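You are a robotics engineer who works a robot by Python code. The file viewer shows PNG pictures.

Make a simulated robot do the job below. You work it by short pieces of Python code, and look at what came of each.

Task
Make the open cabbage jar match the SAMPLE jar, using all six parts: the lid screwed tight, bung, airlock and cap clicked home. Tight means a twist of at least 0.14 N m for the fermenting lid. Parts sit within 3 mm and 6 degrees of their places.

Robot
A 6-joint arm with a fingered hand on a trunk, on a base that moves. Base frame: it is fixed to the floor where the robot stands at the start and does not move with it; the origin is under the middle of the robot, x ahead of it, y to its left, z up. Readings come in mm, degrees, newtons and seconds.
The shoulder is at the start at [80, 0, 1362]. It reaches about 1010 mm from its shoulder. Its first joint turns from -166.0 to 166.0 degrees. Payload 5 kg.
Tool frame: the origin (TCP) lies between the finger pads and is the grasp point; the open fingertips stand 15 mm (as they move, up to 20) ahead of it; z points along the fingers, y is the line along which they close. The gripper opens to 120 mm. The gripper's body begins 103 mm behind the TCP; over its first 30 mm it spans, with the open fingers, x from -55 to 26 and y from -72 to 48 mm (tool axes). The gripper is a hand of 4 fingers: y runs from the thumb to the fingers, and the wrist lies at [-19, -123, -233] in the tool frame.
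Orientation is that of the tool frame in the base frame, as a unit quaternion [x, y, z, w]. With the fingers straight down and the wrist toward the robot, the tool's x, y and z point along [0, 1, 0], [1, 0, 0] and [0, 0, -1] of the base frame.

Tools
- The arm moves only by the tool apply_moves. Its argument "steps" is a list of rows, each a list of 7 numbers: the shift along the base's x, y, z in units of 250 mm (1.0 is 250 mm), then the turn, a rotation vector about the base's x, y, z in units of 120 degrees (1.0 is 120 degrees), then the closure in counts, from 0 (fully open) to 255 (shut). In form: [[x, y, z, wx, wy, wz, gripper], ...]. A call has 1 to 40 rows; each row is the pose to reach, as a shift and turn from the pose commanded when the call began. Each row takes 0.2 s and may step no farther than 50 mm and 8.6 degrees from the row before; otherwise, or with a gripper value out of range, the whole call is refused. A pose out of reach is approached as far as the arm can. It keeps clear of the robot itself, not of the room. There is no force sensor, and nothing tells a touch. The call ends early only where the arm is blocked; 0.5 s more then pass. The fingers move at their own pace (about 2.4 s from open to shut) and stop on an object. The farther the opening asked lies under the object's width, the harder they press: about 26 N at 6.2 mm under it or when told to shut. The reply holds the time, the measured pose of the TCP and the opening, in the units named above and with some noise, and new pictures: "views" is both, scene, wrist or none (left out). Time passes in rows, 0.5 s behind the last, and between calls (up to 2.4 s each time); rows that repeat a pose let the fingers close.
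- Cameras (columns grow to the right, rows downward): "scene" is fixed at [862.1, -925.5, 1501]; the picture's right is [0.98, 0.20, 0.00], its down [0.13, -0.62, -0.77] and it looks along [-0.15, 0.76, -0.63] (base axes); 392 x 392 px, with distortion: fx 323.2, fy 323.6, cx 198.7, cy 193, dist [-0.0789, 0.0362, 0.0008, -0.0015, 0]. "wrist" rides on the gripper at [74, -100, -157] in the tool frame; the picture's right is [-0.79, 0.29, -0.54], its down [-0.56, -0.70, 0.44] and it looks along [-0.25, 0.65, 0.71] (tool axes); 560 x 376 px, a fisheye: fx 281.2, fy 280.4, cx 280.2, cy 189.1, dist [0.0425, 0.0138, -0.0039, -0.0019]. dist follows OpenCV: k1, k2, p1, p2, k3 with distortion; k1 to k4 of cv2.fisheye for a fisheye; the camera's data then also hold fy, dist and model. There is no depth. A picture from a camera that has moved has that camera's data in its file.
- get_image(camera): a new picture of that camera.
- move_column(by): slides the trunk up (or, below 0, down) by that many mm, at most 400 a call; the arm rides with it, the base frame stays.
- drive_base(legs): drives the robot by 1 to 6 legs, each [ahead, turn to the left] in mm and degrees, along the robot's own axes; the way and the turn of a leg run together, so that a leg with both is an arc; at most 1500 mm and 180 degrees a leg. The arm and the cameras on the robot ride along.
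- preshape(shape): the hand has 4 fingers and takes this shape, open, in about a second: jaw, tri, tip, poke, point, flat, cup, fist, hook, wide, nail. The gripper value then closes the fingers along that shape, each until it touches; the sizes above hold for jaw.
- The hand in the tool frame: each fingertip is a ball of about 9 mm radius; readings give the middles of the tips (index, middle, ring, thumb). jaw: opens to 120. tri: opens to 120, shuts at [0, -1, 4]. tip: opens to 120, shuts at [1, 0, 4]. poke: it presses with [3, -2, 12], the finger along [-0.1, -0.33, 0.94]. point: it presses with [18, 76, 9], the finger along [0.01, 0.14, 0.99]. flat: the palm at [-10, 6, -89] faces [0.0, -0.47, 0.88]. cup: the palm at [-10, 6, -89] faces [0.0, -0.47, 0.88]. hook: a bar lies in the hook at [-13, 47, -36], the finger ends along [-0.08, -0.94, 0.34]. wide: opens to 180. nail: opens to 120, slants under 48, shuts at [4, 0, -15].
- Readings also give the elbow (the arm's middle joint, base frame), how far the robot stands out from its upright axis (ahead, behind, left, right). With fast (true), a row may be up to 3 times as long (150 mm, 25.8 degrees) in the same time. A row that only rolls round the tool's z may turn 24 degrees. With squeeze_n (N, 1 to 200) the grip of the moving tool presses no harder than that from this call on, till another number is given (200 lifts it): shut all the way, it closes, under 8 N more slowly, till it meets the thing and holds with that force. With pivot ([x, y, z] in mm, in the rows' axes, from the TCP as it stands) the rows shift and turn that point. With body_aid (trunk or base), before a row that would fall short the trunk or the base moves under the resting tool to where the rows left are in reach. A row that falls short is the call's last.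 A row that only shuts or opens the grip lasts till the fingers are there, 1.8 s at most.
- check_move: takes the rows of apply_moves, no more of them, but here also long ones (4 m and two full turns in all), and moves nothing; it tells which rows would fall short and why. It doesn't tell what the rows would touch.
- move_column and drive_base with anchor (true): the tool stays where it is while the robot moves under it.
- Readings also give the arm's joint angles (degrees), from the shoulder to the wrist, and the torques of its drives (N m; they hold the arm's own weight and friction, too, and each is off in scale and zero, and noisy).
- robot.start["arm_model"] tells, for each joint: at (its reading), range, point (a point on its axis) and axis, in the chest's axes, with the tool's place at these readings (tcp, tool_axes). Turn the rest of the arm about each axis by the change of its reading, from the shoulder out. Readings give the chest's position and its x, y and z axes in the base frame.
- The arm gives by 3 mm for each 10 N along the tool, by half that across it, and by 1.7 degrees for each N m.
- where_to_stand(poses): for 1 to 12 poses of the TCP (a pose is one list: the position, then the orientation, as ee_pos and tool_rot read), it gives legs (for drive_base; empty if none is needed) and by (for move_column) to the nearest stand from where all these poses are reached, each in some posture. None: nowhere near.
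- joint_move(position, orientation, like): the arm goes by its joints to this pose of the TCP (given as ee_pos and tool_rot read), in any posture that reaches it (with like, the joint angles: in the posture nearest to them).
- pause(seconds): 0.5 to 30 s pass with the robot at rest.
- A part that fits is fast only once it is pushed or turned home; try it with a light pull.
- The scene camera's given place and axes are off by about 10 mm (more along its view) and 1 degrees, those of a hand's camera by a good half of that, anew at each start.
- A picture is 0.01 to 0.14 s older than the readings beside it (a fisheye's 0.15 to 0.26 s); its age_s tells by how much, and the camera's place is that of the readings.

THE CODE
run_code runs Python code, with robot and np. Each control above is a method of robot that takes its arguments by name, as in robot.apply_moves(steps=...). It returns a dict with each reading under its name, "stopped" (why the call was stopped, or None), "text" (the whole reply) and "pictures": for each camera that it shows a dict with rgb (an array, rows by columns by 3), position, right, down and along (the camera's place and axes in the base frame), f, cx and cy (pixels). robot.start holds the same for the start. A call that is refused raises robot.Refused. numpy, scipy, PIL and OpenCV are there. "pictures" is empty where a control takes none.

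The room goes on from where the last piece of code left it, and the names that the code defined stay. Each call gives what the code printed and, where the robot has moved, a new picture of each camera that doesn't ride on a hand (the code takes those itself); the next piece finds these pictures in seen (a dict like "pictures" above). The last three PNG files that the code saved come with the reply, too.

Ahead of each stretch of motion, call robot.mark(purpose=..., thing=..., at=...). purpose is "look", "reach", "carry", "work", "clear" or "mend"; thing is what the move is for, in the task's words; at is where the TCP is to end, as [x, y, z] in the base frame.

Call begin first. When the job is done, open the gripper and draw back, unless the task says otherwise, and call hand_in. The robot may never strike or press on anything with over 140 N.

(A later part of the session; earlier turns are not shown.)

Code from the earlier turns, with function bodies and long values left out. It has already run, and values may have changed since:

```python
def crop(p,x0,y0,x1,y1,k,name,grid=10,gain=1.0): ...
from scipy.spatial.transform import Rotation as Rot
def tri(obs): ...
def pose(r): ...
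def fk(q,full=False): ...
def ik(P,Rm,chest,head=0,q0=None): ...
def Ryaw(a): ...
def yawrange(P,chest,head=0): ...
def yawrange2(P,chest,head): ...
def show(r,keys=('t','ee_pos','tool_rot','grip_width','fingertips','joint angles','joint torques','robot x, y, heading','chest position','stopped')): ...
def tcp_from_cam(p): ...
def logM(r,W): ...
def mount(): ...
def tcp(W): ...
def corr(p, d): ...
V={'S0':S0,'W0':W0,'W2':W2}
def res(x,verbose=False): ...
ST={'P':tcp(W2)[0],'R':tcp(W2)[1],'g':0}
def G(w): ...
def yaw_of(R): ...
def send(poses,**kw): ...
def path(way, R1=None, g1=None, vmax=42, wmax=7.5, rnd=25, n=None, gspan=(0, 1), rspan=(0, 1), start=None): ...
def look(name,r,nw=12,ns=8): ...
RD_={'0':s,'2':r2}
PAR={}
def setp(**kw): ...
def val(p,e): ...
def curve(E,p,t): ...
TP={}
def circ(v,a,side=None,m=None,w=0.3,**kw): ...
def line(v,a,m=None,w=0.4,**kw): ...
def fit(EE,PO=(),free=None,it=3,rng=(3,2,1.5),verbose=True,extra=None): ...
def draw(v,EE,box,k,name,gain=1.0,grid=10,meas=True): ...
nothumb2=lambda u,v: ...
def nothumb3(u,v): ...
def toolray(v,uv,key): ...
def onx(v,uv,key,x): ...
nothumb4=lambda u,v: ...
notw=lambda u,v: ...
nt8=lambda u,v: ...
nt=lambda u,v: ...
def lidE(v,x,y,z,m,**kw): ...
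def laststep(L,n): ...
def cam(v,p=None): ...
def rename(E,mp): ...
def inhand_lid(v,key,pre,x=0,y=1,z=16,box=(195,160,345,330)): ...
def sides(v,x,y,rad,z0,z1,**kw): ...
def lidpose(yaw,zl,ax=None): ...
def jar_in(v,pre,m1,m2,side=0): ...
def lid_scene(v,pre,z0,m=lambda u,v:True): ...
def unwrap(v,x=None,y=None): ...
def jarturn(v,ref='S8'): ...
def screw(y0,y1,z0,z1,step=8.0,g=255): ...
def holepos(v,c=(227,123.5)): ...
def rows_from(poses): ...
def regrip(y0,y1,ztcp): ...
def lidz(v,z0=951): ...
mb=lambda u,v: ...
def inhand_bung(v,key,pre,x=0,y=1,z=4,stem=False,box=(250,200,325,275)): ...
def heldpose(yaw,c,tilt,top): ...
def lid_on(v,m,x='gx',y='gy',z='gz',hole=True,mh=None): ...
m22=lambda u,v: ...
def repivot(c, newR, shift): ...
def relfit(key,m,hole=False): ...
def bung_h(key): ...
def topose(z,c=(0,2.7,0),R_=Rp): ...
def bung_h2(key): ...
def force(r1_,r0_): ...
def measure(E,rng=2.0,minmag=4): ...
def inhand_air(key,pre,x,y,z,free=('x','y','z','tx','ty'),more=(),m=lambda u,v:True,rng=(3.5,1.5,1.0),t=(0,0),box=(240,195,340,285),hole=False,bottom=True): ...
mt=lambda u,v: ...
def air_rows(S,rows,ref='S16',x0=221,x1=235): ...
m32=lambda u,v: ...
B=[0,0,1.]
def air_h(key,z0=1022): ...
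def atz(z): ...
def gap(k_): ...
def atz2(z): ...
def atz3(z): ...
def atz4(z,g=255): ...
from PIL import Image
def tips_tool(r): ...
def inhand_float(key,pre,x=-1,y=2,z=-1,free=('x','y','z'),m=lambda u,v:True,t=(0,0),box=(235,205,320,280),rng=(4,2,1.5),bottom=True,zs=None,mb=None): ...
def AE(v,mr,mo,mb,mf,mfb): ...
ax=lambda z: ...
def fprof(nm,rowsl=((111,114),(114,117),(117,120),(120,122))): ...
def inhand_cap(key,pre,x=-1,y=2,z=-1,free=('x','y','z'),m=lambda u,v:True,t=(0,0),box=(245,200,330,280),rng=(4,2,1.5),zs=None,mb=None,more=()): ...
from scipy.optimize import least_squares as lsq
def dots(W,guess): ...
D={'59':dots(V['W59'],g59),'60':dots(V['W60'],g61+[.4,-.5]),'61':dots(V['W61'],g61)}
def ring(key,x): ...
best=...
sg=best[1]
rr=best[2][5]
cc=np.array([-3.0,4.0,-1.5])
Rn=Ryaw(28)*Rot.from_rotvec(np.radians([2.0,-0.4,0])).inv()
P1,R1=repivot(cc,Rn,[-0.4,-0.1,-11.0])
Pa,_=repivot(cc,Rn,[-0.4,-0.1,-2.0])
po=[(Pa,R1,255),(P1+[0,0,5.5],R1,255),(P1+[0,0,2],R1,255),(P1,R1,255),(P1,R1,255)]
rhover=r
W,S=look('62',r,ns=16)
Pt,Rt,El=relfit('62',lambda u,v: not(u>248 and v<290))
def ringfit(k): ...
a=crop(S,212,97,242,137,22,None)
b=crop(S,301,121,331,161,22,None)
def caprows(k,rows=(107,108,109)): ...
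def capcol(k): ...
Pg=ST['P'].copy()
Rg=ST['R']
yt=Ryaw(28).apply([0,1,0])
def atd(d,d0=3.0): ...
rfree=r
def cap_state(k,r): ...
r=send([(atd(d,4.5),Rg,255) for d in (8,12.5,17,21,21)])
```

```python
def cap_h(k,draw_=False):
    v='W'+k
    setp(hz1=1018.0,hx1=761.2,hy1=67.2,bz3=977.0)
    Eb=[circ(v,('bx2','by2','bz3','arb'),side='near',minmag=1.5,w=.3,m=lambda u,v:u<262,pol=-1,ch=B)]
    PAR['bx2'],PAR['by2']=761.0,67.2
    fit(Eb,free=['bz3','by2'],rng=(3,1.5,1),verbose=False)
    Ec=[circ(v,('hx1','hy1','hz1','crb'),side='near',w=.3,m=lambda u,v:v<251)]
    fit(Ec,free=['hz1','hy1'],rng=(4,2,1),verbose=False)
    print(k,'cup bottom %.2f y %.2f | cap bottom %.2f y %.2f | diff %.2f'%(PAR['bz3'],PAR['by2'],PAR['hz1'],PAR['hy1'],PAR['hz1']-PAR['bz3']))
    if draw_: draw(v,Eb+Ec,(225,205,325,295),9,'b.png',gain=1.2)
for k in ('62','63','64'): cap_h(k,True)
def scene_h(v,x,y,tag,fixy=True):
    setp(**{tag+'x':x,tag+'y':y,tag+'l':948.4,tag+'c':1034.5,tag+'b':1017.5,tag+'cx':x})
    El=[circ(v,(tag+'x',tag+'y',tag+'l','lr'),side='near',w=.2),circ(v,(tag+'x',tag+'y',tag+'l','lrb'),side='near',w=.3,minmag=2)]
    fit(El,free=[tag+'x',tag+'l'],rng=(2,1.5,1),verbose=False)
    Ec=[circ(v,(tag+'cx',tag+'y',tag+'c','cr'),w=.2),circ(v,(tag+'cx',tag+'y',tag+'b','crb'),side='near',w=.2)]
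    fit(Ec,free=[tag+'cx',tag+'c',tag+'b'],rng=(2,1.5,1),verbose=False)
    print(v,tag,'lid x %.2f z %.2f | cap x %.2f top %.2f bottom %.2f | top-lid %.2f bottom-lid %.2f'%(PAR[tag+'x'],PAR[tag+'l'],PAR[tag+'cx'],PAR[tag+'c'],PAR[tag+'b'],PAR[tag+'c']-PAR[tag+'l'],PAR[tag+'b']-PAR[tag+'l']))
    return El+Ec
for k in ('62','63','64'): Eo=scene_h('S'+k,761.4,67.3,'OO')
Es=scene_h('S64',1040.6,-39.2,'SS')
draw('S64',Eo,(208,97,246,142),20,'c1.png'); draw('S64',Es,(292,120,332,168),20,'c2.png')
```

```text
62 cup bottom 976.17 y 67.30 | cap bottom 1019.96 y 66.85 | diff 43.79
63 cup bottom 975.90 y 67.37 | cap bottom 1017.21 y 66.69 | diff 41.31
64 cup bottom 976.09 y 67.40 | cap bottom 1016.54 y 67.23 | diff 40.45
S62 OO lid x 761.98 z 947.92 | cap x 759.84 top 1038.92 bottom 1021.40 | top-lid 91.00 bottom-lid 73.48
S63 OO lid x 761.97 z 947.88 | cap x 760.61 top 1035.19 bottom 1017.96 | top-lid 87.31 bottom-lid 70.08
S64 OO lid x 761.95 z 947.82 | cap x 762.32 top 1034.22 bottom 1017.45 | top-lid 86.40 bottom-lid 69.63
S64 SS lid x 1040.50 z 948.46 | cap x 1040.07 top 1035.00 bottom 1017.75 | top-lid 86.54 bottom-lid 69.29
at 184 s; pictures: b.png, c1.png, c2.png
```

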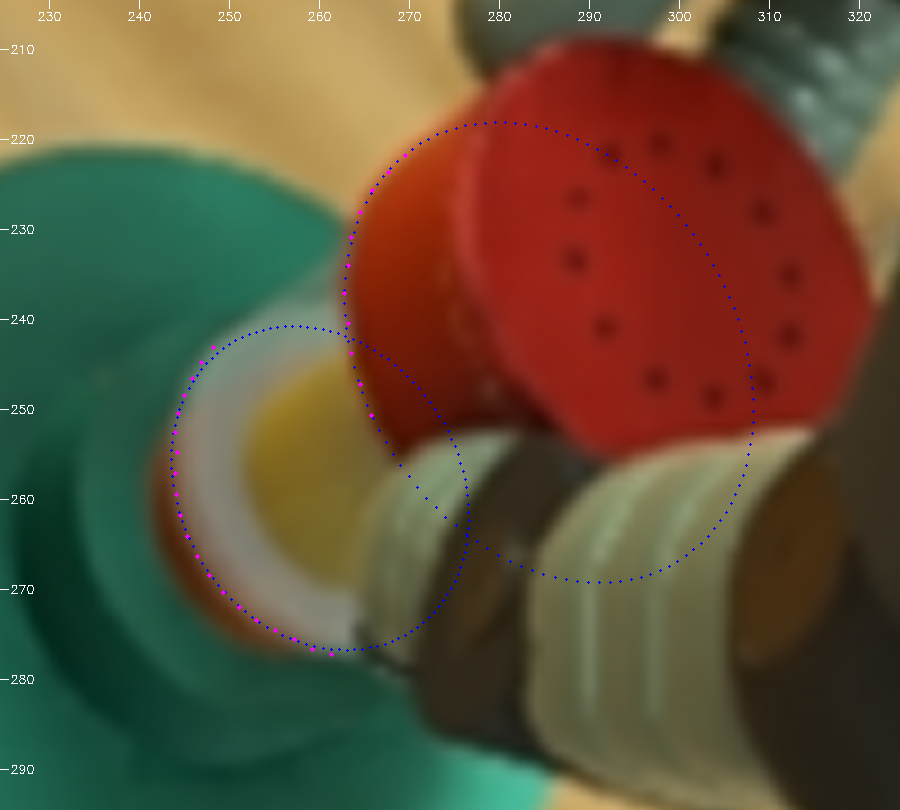

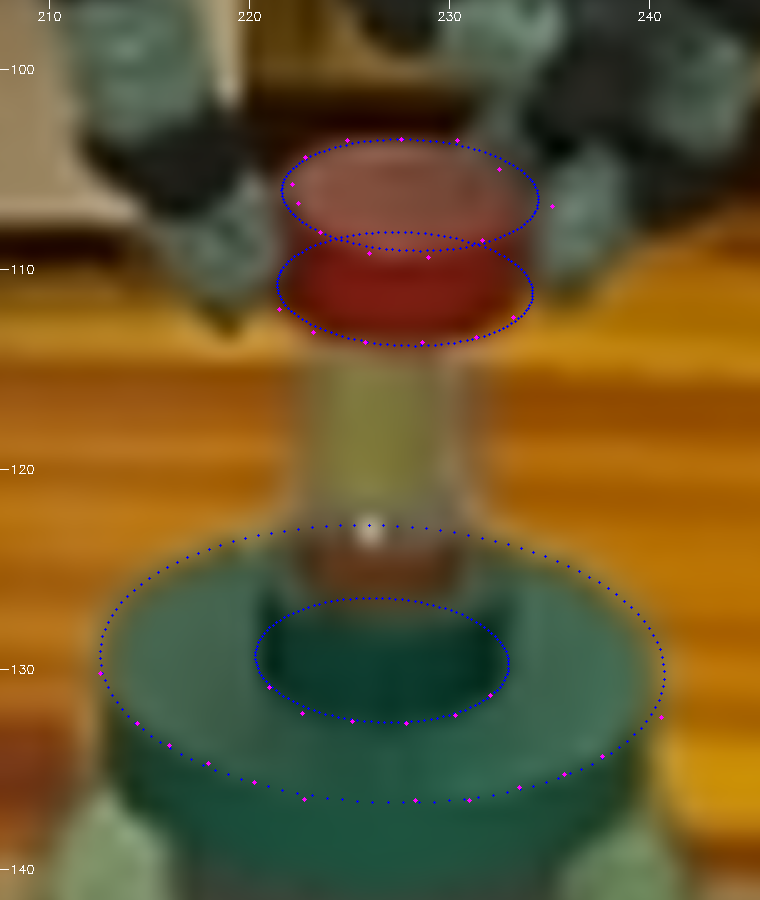

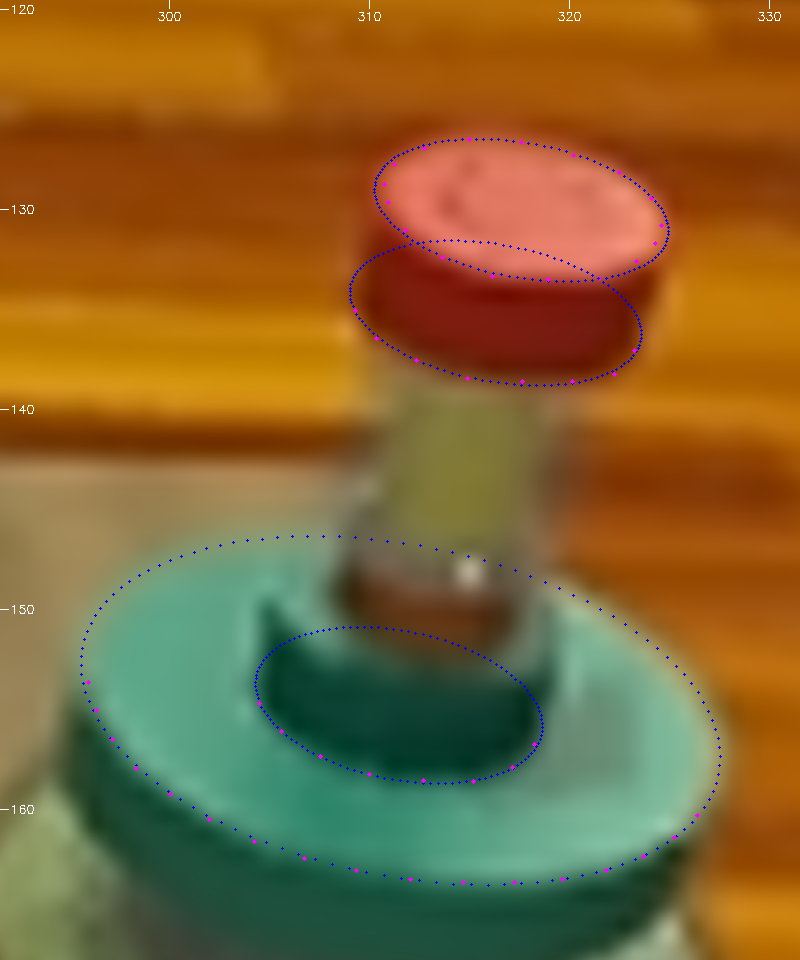

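```python
robot.mark(purpose='work',thing='red cap',at=[float(x) for x in atd(8).round(1)])
r=send([(atd(d,4.5),Rg,255) for d in (26.5,26.5)]); show(r,keys=('t','ee_pos','grip_width','fingertips','stopped'))
cap_state('65',r); cap_h('65'); _=scene_h('S65',761.4,67.3,'OO')
```

```text
t 184.7
ee_pos [755.4, 70.9, 1020.8]
grip_width 36.8
fingertips [[10.6, 24.6, 4.1], [-12.0, 29.6, 2.6], [-33.8, -4.3, -78.0], [2.2, -22.5, 1.9]]
stopped None
tcp(cam) [ 755.    70.4 1020.2] cmd [ 754.7   67.9 1010.7] rot err [ 0.63 -0.74 -0.2 ] yaw 27.8
gap [58 56 58 52 43] F [-1.3  2.2 22. ]
W65 ('gx', 'gy', 'gz', 'lr') 34 mean 0.01 rms 0.22
W65 ('gx', 'gy', 'gz+lzb-lz', 'lrb') 15 mean -0.12 rms 0.31
W65 ('gx', 'gy', 'gz', 'lrb') 19 mean -0.03 rms 0.48

W65nx=-0.99±0.17, W65ny=-0.46±0.07, W65nz=5.66±0.34
[ 754.1   69.9 1025.9]
code122:8: RuntimeWarning: invalid value encountered in scalar divide
  w=np.clip(d[ys,xs]-0.3*d[ys,xs].max(),0,None); u,v=(w*xs).sum()/w.sum(),(w*ys).sum()/w.sum()
Traceback (most recent call last):
  File "code127", line 4, in <module>
    cap_state('65',r); cap_h('65'); _=scene_h('S65',761.4,67.3,'OO')
    ~~~~~~~~~^^^^^^^^
  File "code124", line 16, in cap_state
    D[k]=dots(W,D[list(D)[-1]]); ringfit(k); caprows(k); capcol(k)
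         ~~~~^^^^^^^^^^^^^^^^^^
  File "code122", line 7, in dots
    ys,xs=np.mgrid[int(round(v))-2:int(round(v))+3,int(round(u))-2:int(round(u))+3]
                       ~~~~~^^^
ValueError: cannot convert float NaN to integer
at 185 s; pictures: scene
```

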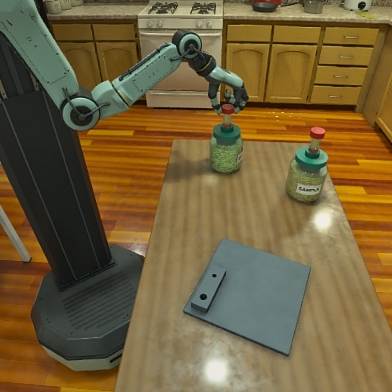

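```python
W,S=V['W65'],V['S65']
crop(W,210,185,340,305,8,'c1.png',gain=1.2)
Image.fromarray(np.hstack([crop(V['S'+k],210,97,244,137,16,None) for k in ('63','64','65')])).save('c2.png')
caprows('65'); capcol('65'); _=scene_h('S65',761.4,67.3,'OO')
print(RD_['65']['joint torques'],RD_['64']['joint torques'],rfree['joint torques'])
```

```text
107 [-1  7 25 43 52 52 50 48 48 47 45 43 44 46 43 27  7 -7]
108 [ -8  -2  19  44  60  63  60  57  56  56  56  56  58  59  49  26   2 -12]
109 [-15  -9  13  42  63  72  73  71  71  72  73  74  74  70  52  22  -4 -17]
65 G [ 42  46  30  16  81  71  76  75  75  61  27  30  30  32  78 109]
S65 OO lid x 762.00 z 947.81 | cap x 760.31 top 1033.81 bottom 1017.29 | top-lid 85.99 bottom-lid 69.48
[1.1, 7.24, -0.97, -2.37, -1.17, -2.2, -0.51] [-0.12, 5.2, 0.07, -2.52, -0.64, -2.03, -0.35] [-0.17, 19.43, -0.46, 7.75, -0.18, 0.92, -0.16]
at 185 s; pictures: c1.png, c2.png
```

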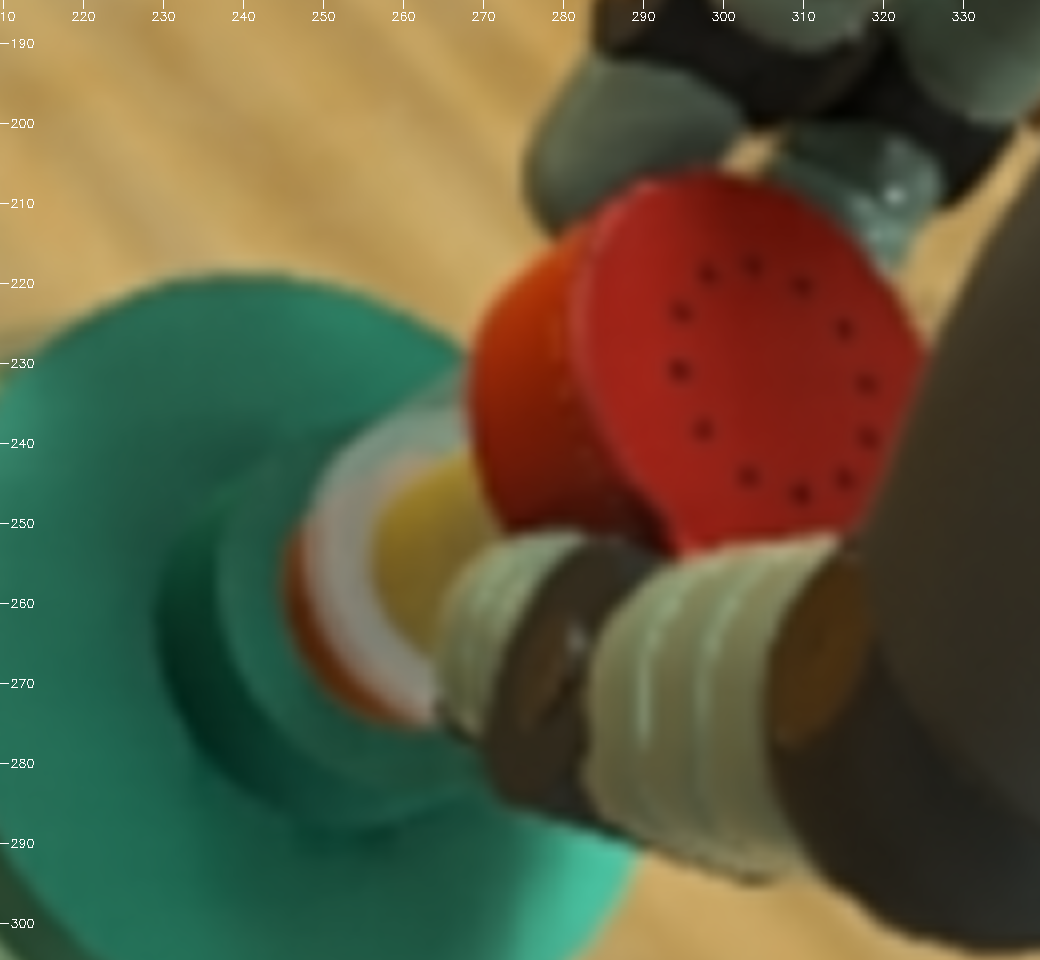

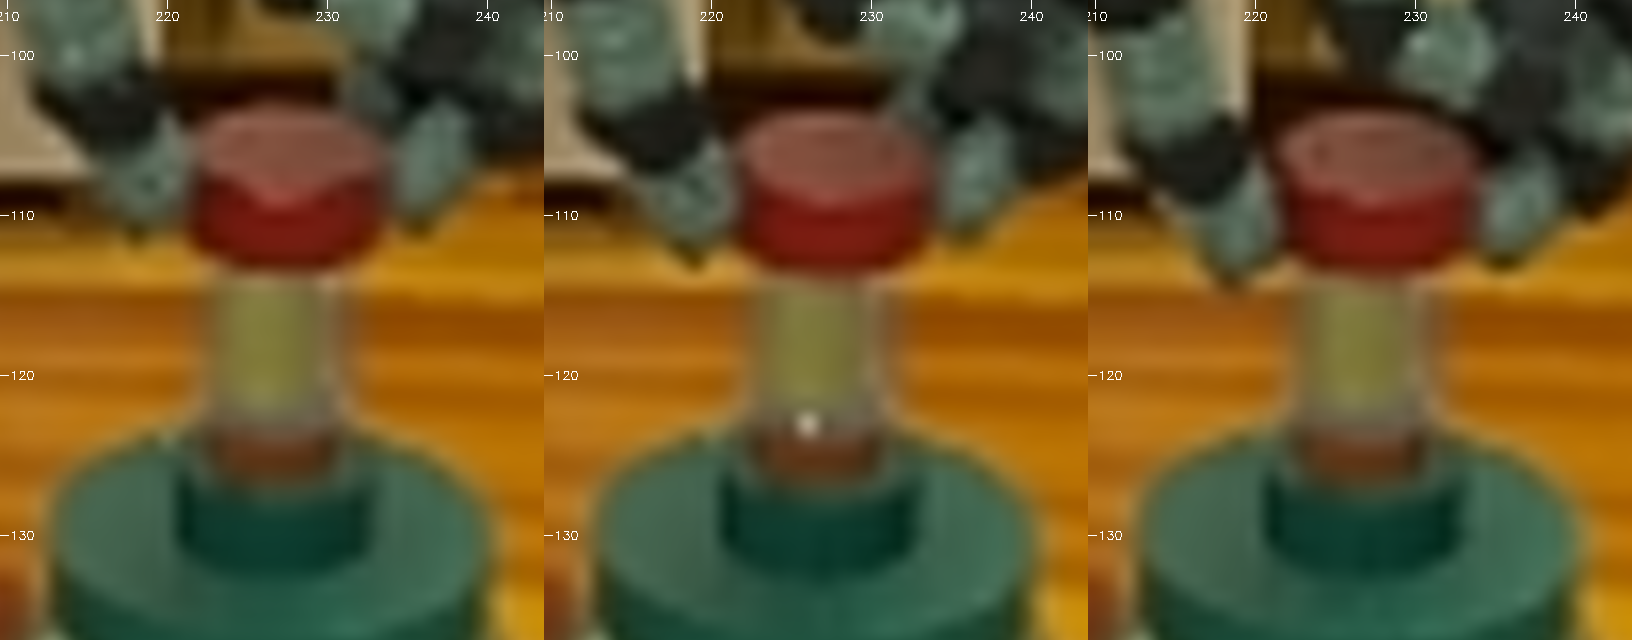

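```python
Pr=np.array([Pg[0]+0.0,Pg[1]+0.2,1017.0])
Pm=(ST['P']+Pr)/2
robot.mark(purpose='clear',thing='red cap',at=[float(x) for x in Pr.round(1)])
r=send([(Pm,Rg,255),(Pr,Rg,255),(Pr,Rg,G(60))]); show(r)
W,S=look('66',r,ns=20); TP['66']=tcp(W); V['W66t']=W; print('gap',gap('66'))
Pt,Rt,El=relfit('66',lambda u,v: not(u>255 and v<295)); print(Pt.round(1))
caprows('66'); capcol('66'); _=scene_h('S66',761.4,67.3,'OO')
crop(W,215,180,345,300,8,'c1.png',gain=1.2)
Image.fromarray(np.hstack([crop(V['S'+k],210,97,244,137,16,None) for k in ('63','65','66')])).save('c2.png')
```

```text
t 186.7
ee_pos [756.1, 69.4, 1017.6]
tool_rot [0.516, 0.856, 0.018, 0.005]
grip_width 59.8
fingertips [[10.7, 38.0, 4.5], [-11.8, 39.5, 4.0], [-33.1, -8.3, -65.2], [0.1, -40.0, 3.2]]
joint angles [-78.5, 11.5, 0.0, 107.1, -3.4, -79.7, 5.5]
joint torques [-0.35, 18.26, -1.27, 6.94, -0.14, 1.05, -0.19]
robot x, y, heading [229.2, -195.0, -44.8]
chest position [231.4, -197.5, 1507.4]
stopped None
tcp(cam) [ 756.7   68.  1016.4] cmd [ 755.8   68.7 1017. ] rot err [ 0.12  0.05 -0.16] yaw 27.8
gap [59 56 59 52 42]
W66 ('gx', 'gy', 'gz', 'lr') 31 mean -0.01 rms 0.23
W66 ('gx', 'gy', 'gz+lzb-lz', 'lrb') 17 mean -0.09 rms 0.26
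W66 ('gx', 'gy', 'gz', 'lrb') 18 mean 0.19 rms 0.43

W66nx=-2.49±0.19, W66ny=0.42±0.07, W66nz=2.01±0.38
[ 754.3   68.4 1018.4]
107 [30 39 48 55 57 56 52 46 39 32 27 24 24 23 19 10  0 -5]
108 [37 45 55 65 70 68 63 56 50 46 43 43 44 43 36 21  4 -5]
109 [43 50 59 70 79 81 78 72 67 65 65 66 66 62 49 28  6 -6]
66 G [106  84  45  31  48  48  69  79  76  53  25  29  29  32  81 110]
S66 OO lid x 761.96 z 947.88 | cap x 761.37 top 1034.93 bottom 1017.19 | top-lid 87.06 bottom-lid 69.32
at 187 s; pictures: scene, c1.png, c2.png
```

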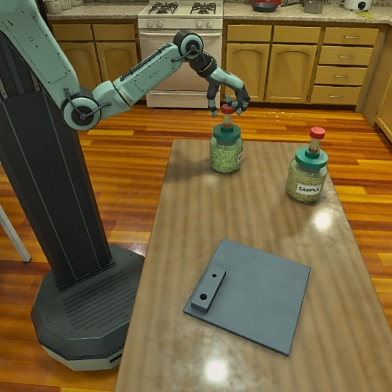

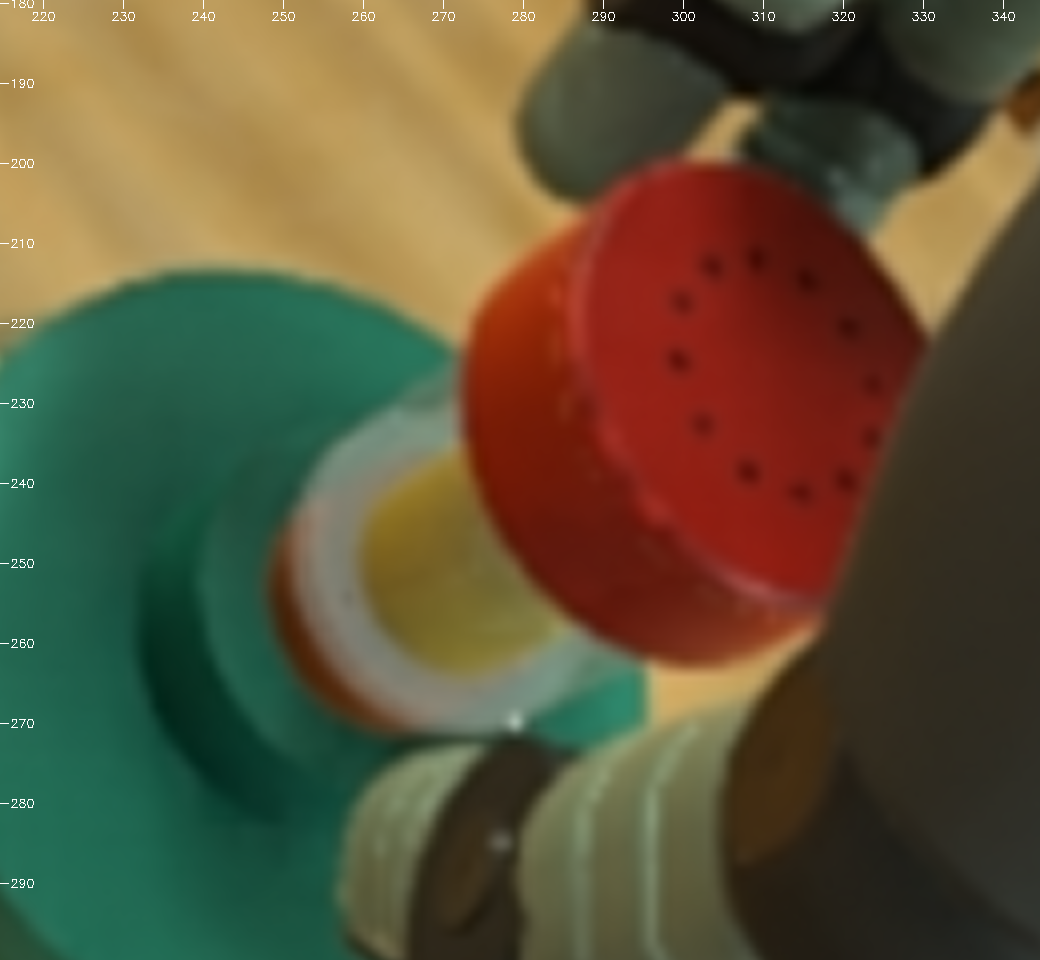

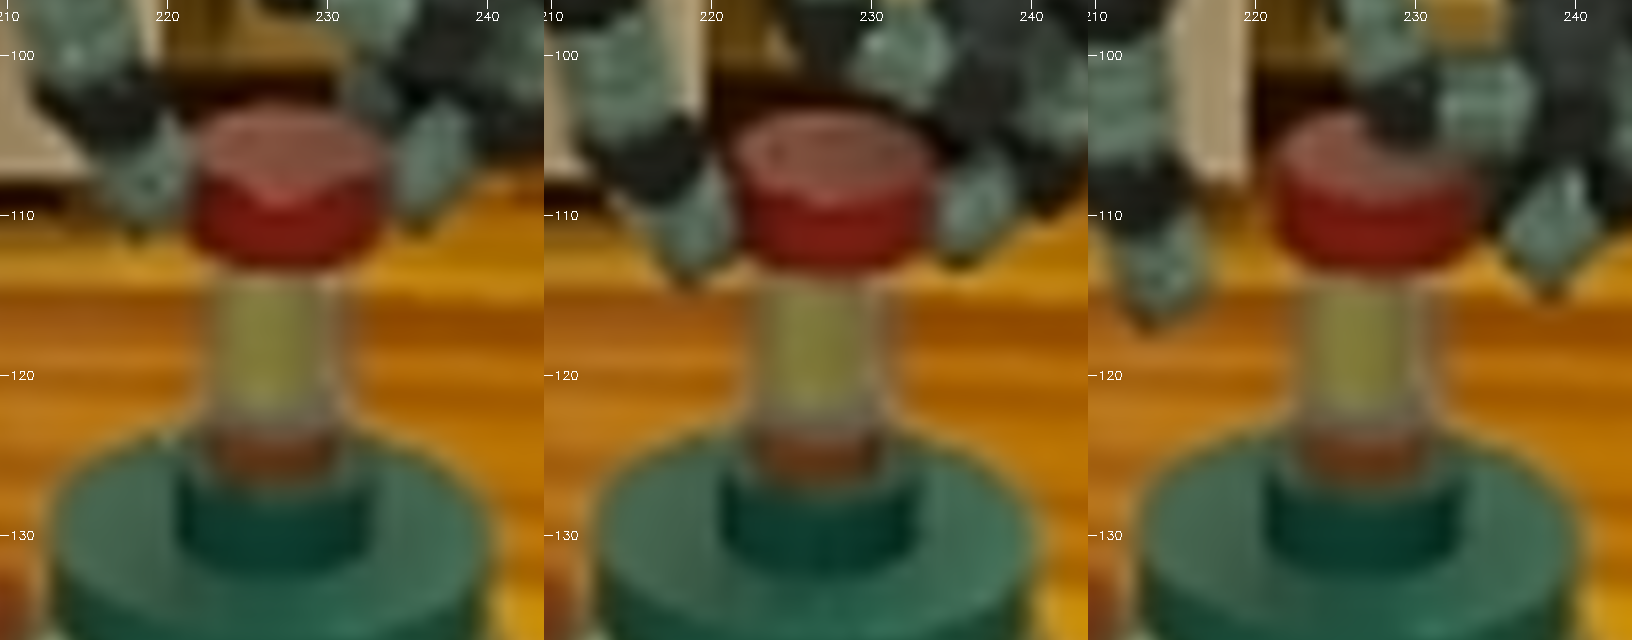

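```python
v='W66'
setp(hz1=1017.0,hx1=761.2,hy1=67.2,bz3=976.1,hz2=1034.0)
Eb=[circ(v,('bx2','by2','bz3','arb'),side='near',minmag=1.5,w=.3,m=lambda u,v:u<276,pol=-1,ch=B)]
PAR['bx2'],PAR['by2']=761.0,67.2
fit(Eb,free=['bz3','by2'],rng=(3,1.5,1),verbose=True)
Ec=[circ(v,('hx1','hy1','hz1','crb'),side='near',w=.3,m=lambda u,v:v<251)]
fit(Ec,free=['hz1','hy1'],rng=(4,2,1),verbose=True)
print('diff',PAR['hz1']-PAR['bz3'])
Ec2=[circ(v,('hx1','hy1','hz1','crb'),side='near',w=.3)]
fit(Ec2,free=['hz1','hy1'],rng=(4,2,1),verbose=True)
setp(hx2=761.2,hy2=67.2)
Et=[circ(v,('hx2','hy2','hz2','cr'),side='far',w=.3,m=lambda u,v:v<222)]
fit(Et,free=['hz2','hy2'],rng=(4,2,1),verbose=True)
E66=AE('W66',lambda u,v:False,lambda u,v:False,lambda u,v:u<276 ,lambda u,v:False,None)
fit(E66,free=['bx2','by2','qx3','qy3'],rng=(3,2,1.5),verbose=2)
print('float off',np.array([PAR['qx3']-PAR['bx2'],PAR['qy3']-PAR['by2']]))
draw(v,El+Eb+Ec2+Et+E66[4:],(225,190,340,290),9,'b.png',gain=1.2)
for k in ('62','63','64','65','66'):
    im=V['S'+k]['rgb']; print(k,np.round(im[112:117,225:230,1].mean(1),1), np.round(im[121:129,225:229,0].mean(1)).astype(int))
```

```text
bz3=976.84±0.14, by2=67.08±0.13

hz1=1017.48±0.16, hy1=67.20±0.13
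diff 40.636892126757175

hz1=1017.42±0.10, hy1=67.12±0.08

hz2=1034.79±0.12, hy2=67.68±0.16
W66 ('px', 'py', 'pz', 'ari') 0 
W66 ('px', 'py', 'pz', 'aro2') 0 
W66 ('bx2', 'by2', 'bz2', 'arb') 23 mean -0.13 rms 0.34
W66 ('qx2', 'qy2', 'qz2', 'frt') 0 
W66 ('qx3', 'qy3', 'qz3', 'frb') 16 mean -0.02 rms 0.08

bx2=760.91±0.09, by2=67.16±0.13, qx3=759.36±0.07, qy3=66.73±0.07
float off [-1.55539354 -0.42618705]
62 [ 37.2  96.8 114.7 115.3 116.7] [127 117 105 104  95  84  65  38]
63 [ 29.3  35.  105.9 114.4 116.2] [127 117 105 103  93  82  66  39]
64 [ 29.5  32.4  82.1 109.2 113.1] [124 114 123 105  92  84  66  38]
65 [ 30.2  32.6  82.3 110.  114.5] [126 116 105 105  94  84  65  39]
66 [ 29.   32.2  84.  111.6 115.1] [124 117 104 106  97  86  68  39]
at 187 s; pictures: b.png
```

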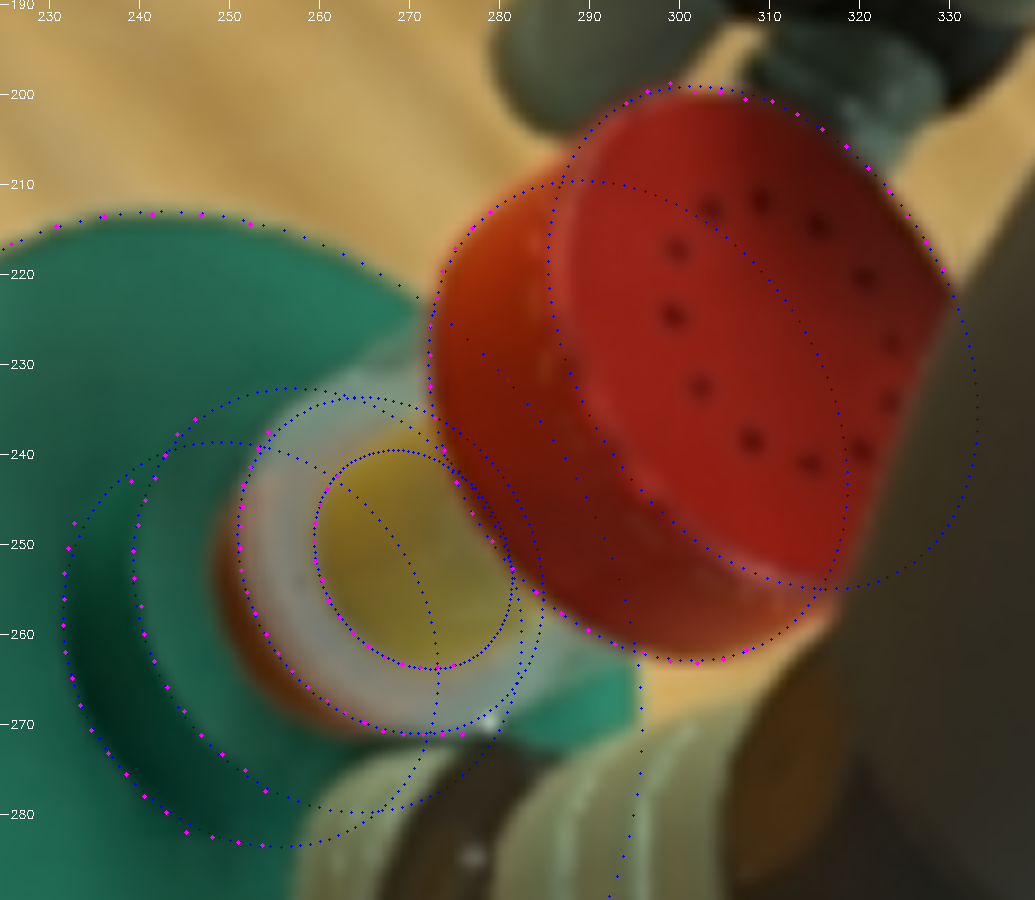

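```python
P0=ST['P']
Pe=np.array([680,10,1125.0])
po=path([[P0[0]+0.5,P0[1],1090],Pe],R1=Ryaw(28),g1=0,vmax=30,rnd=25,gspan=(0,0.8),rspan=(0.4,1))
for p in po: print(p[0].round(1),round(p[2]))
robot.mark(purpose='clear',thing='finished jar',at=[float(x) for x in Pe])
r=send(po+[po[-1]]); show(r)
W,S=look('67',r,ns=24); TP['67']=tcp(W); print('gap',gap('67'),gap('45'),gap('59'))
im=S['rgb']; print(np.round(im[112:117,225:230,1].mean(1),1))
Eo=scene_h('S67',761.4,67.3,'OO'); Es=scene_h('S67',1040.6,-39.2,'SS')
a=crop(S,203,96,250,180,12,None); b=crop(S,284,121,331,205,12,None)
Image.fromarray(np.hstack([a,b])).save('c2.png')
Image.fromarray(np.clip(W['rgb'],0,255).astype(np.uint8)).resize((1120,752),Image.BICUBIC).save('w_now.png')
Image.fromarray(np.clip(S['rgb'],0,255).astype(np.uint8)).resize((1176,1176),Image.BICUBIC).save('s_now.png')
```

```text
[ 755.9   68.7 1024.1] 108
[ 756.    68.7 1045.2] 88
[ 755.6   68.2 1073.4] 68
[ 742.9   58.4 1095.5] 48
[ 722.1   42.4 1105.7] 28
[ 701.    26.2 1115.3] 8
[ 685.3   14.  1122.6] 0
[ 680.   10. 1125.] 0
t 189.0
ee_pos [680.8, 10.0, 1125.6]
tool_rot [0.513, 0.859, 0.001, -0.002]
grip_width 112.2
fingertips [[11.3, 67.6, 3.8], [-10.8, 69.3, 5.3], [-32.7, -7.7, -65.3], [-0.8, -69.2, 2.3]]
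joint angles [-77.2, 10.0, 0.0, 132.0, -2.4, -105.1, 2.9]
joint torques [0.36, 16.12, -0.51, 4.44, -0.18, 0.77, -0.07]
robot x, y, heading [229.2, -195.0, -44.8]
chest position [231.4, -197.4, 1507.4]
stopped None
tcp(cam) [ 679.9   10.3 1124.4] cmd [ 680.   10. 1125.] rot err [0.17 0.18 0.2 ] yaw 28.2
gap [58 56 67 62 46] [59 63 94 80 47] [60 60 92 79 47]
[ 28.6  32.   83.7 111.7 115.3]
S67 OO lid x 761.23 z 948.02 | cap x 761.17 top 1034.42 bottom 1017.18 | top-lid 86.40 bottom-lid 69.17
S67 SS lid x 1040.50 z 948.47 | cap x 1040.07 top 1035.00 bottom 1017.75 | top-lid 86.53 bottom-lid 69.29
at 192 s; pictures: scene, c2.png, w_now.png, s_now.png
```

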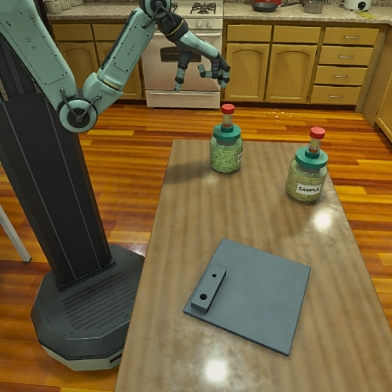

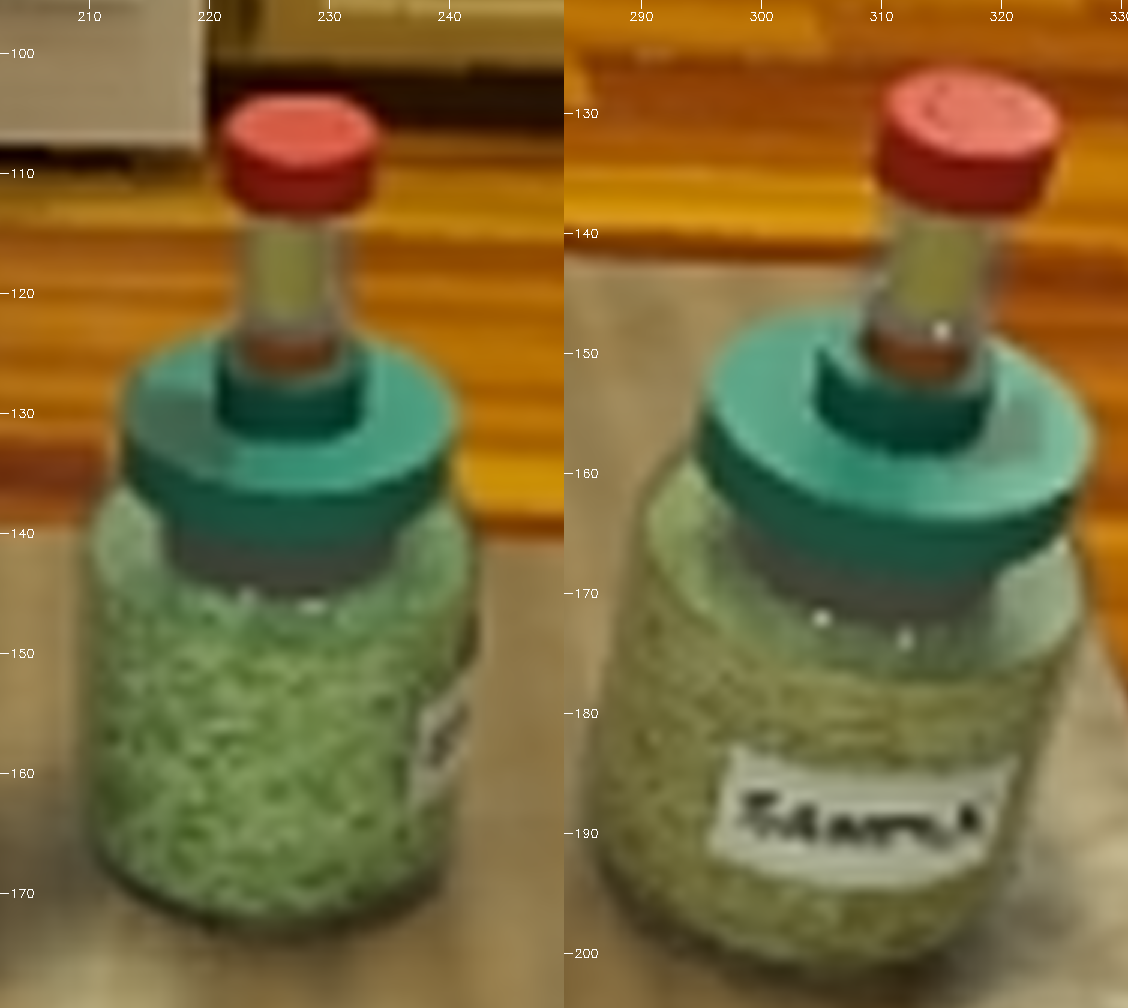

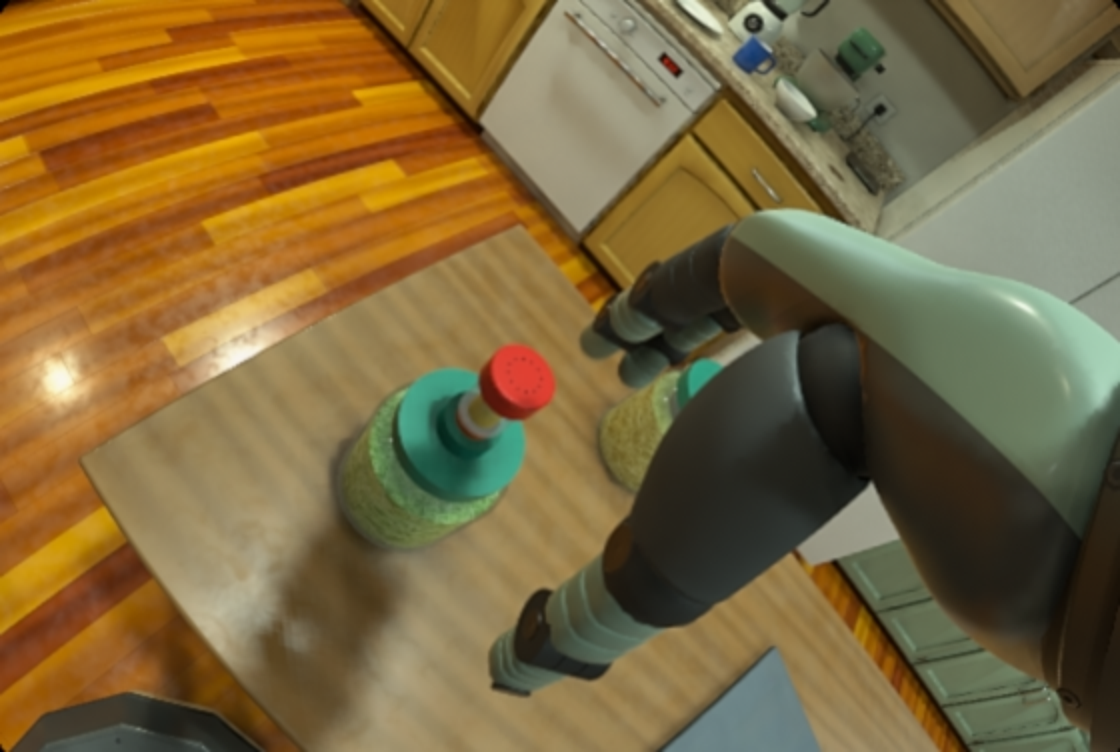

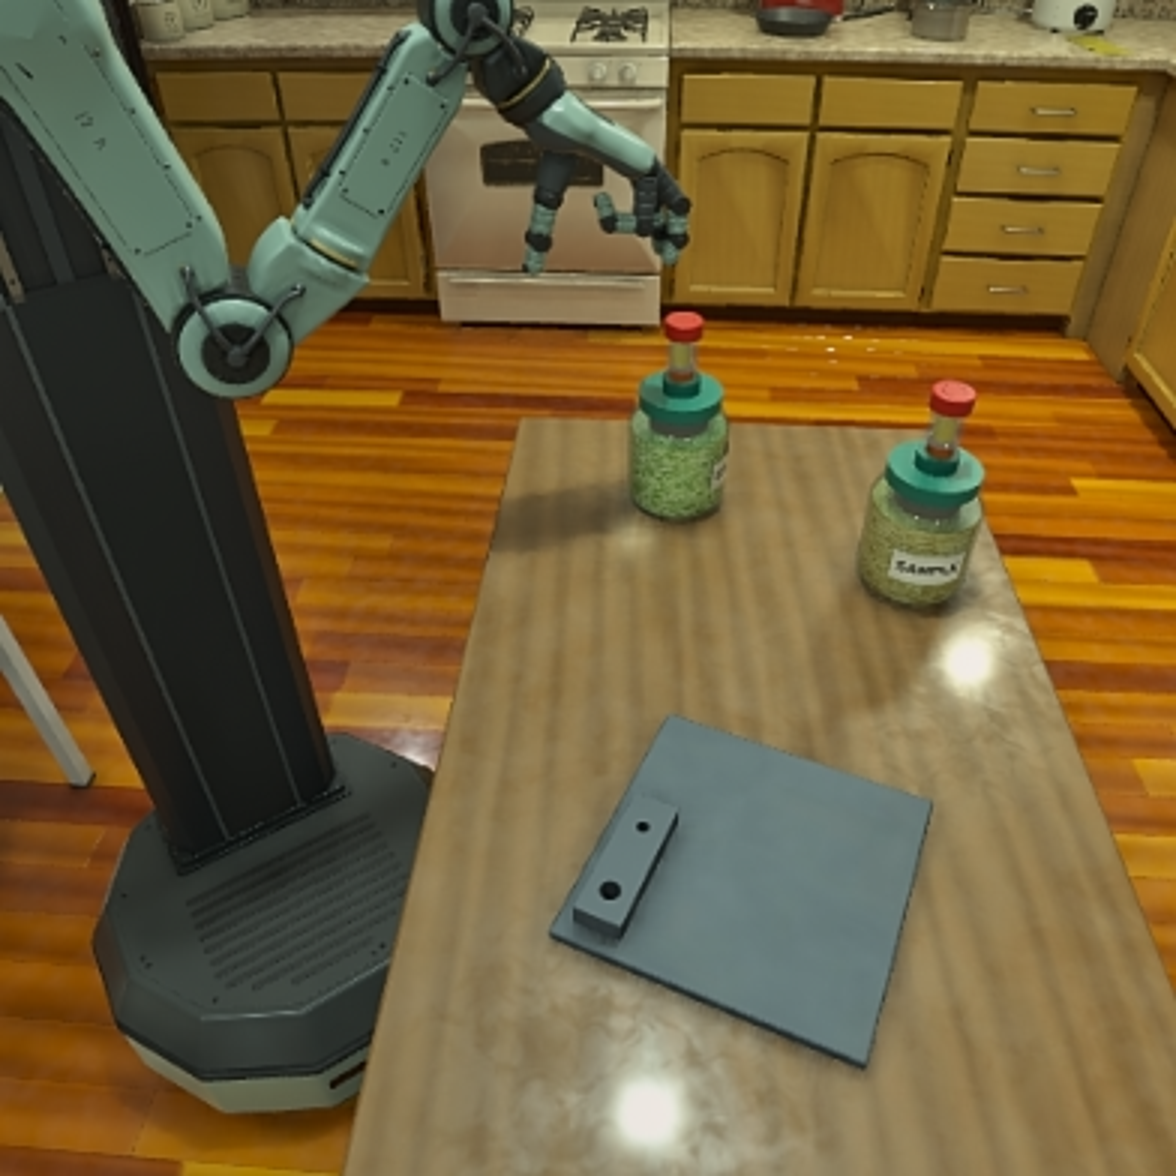

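Request:
hand_in()

```text
Handed in.
```

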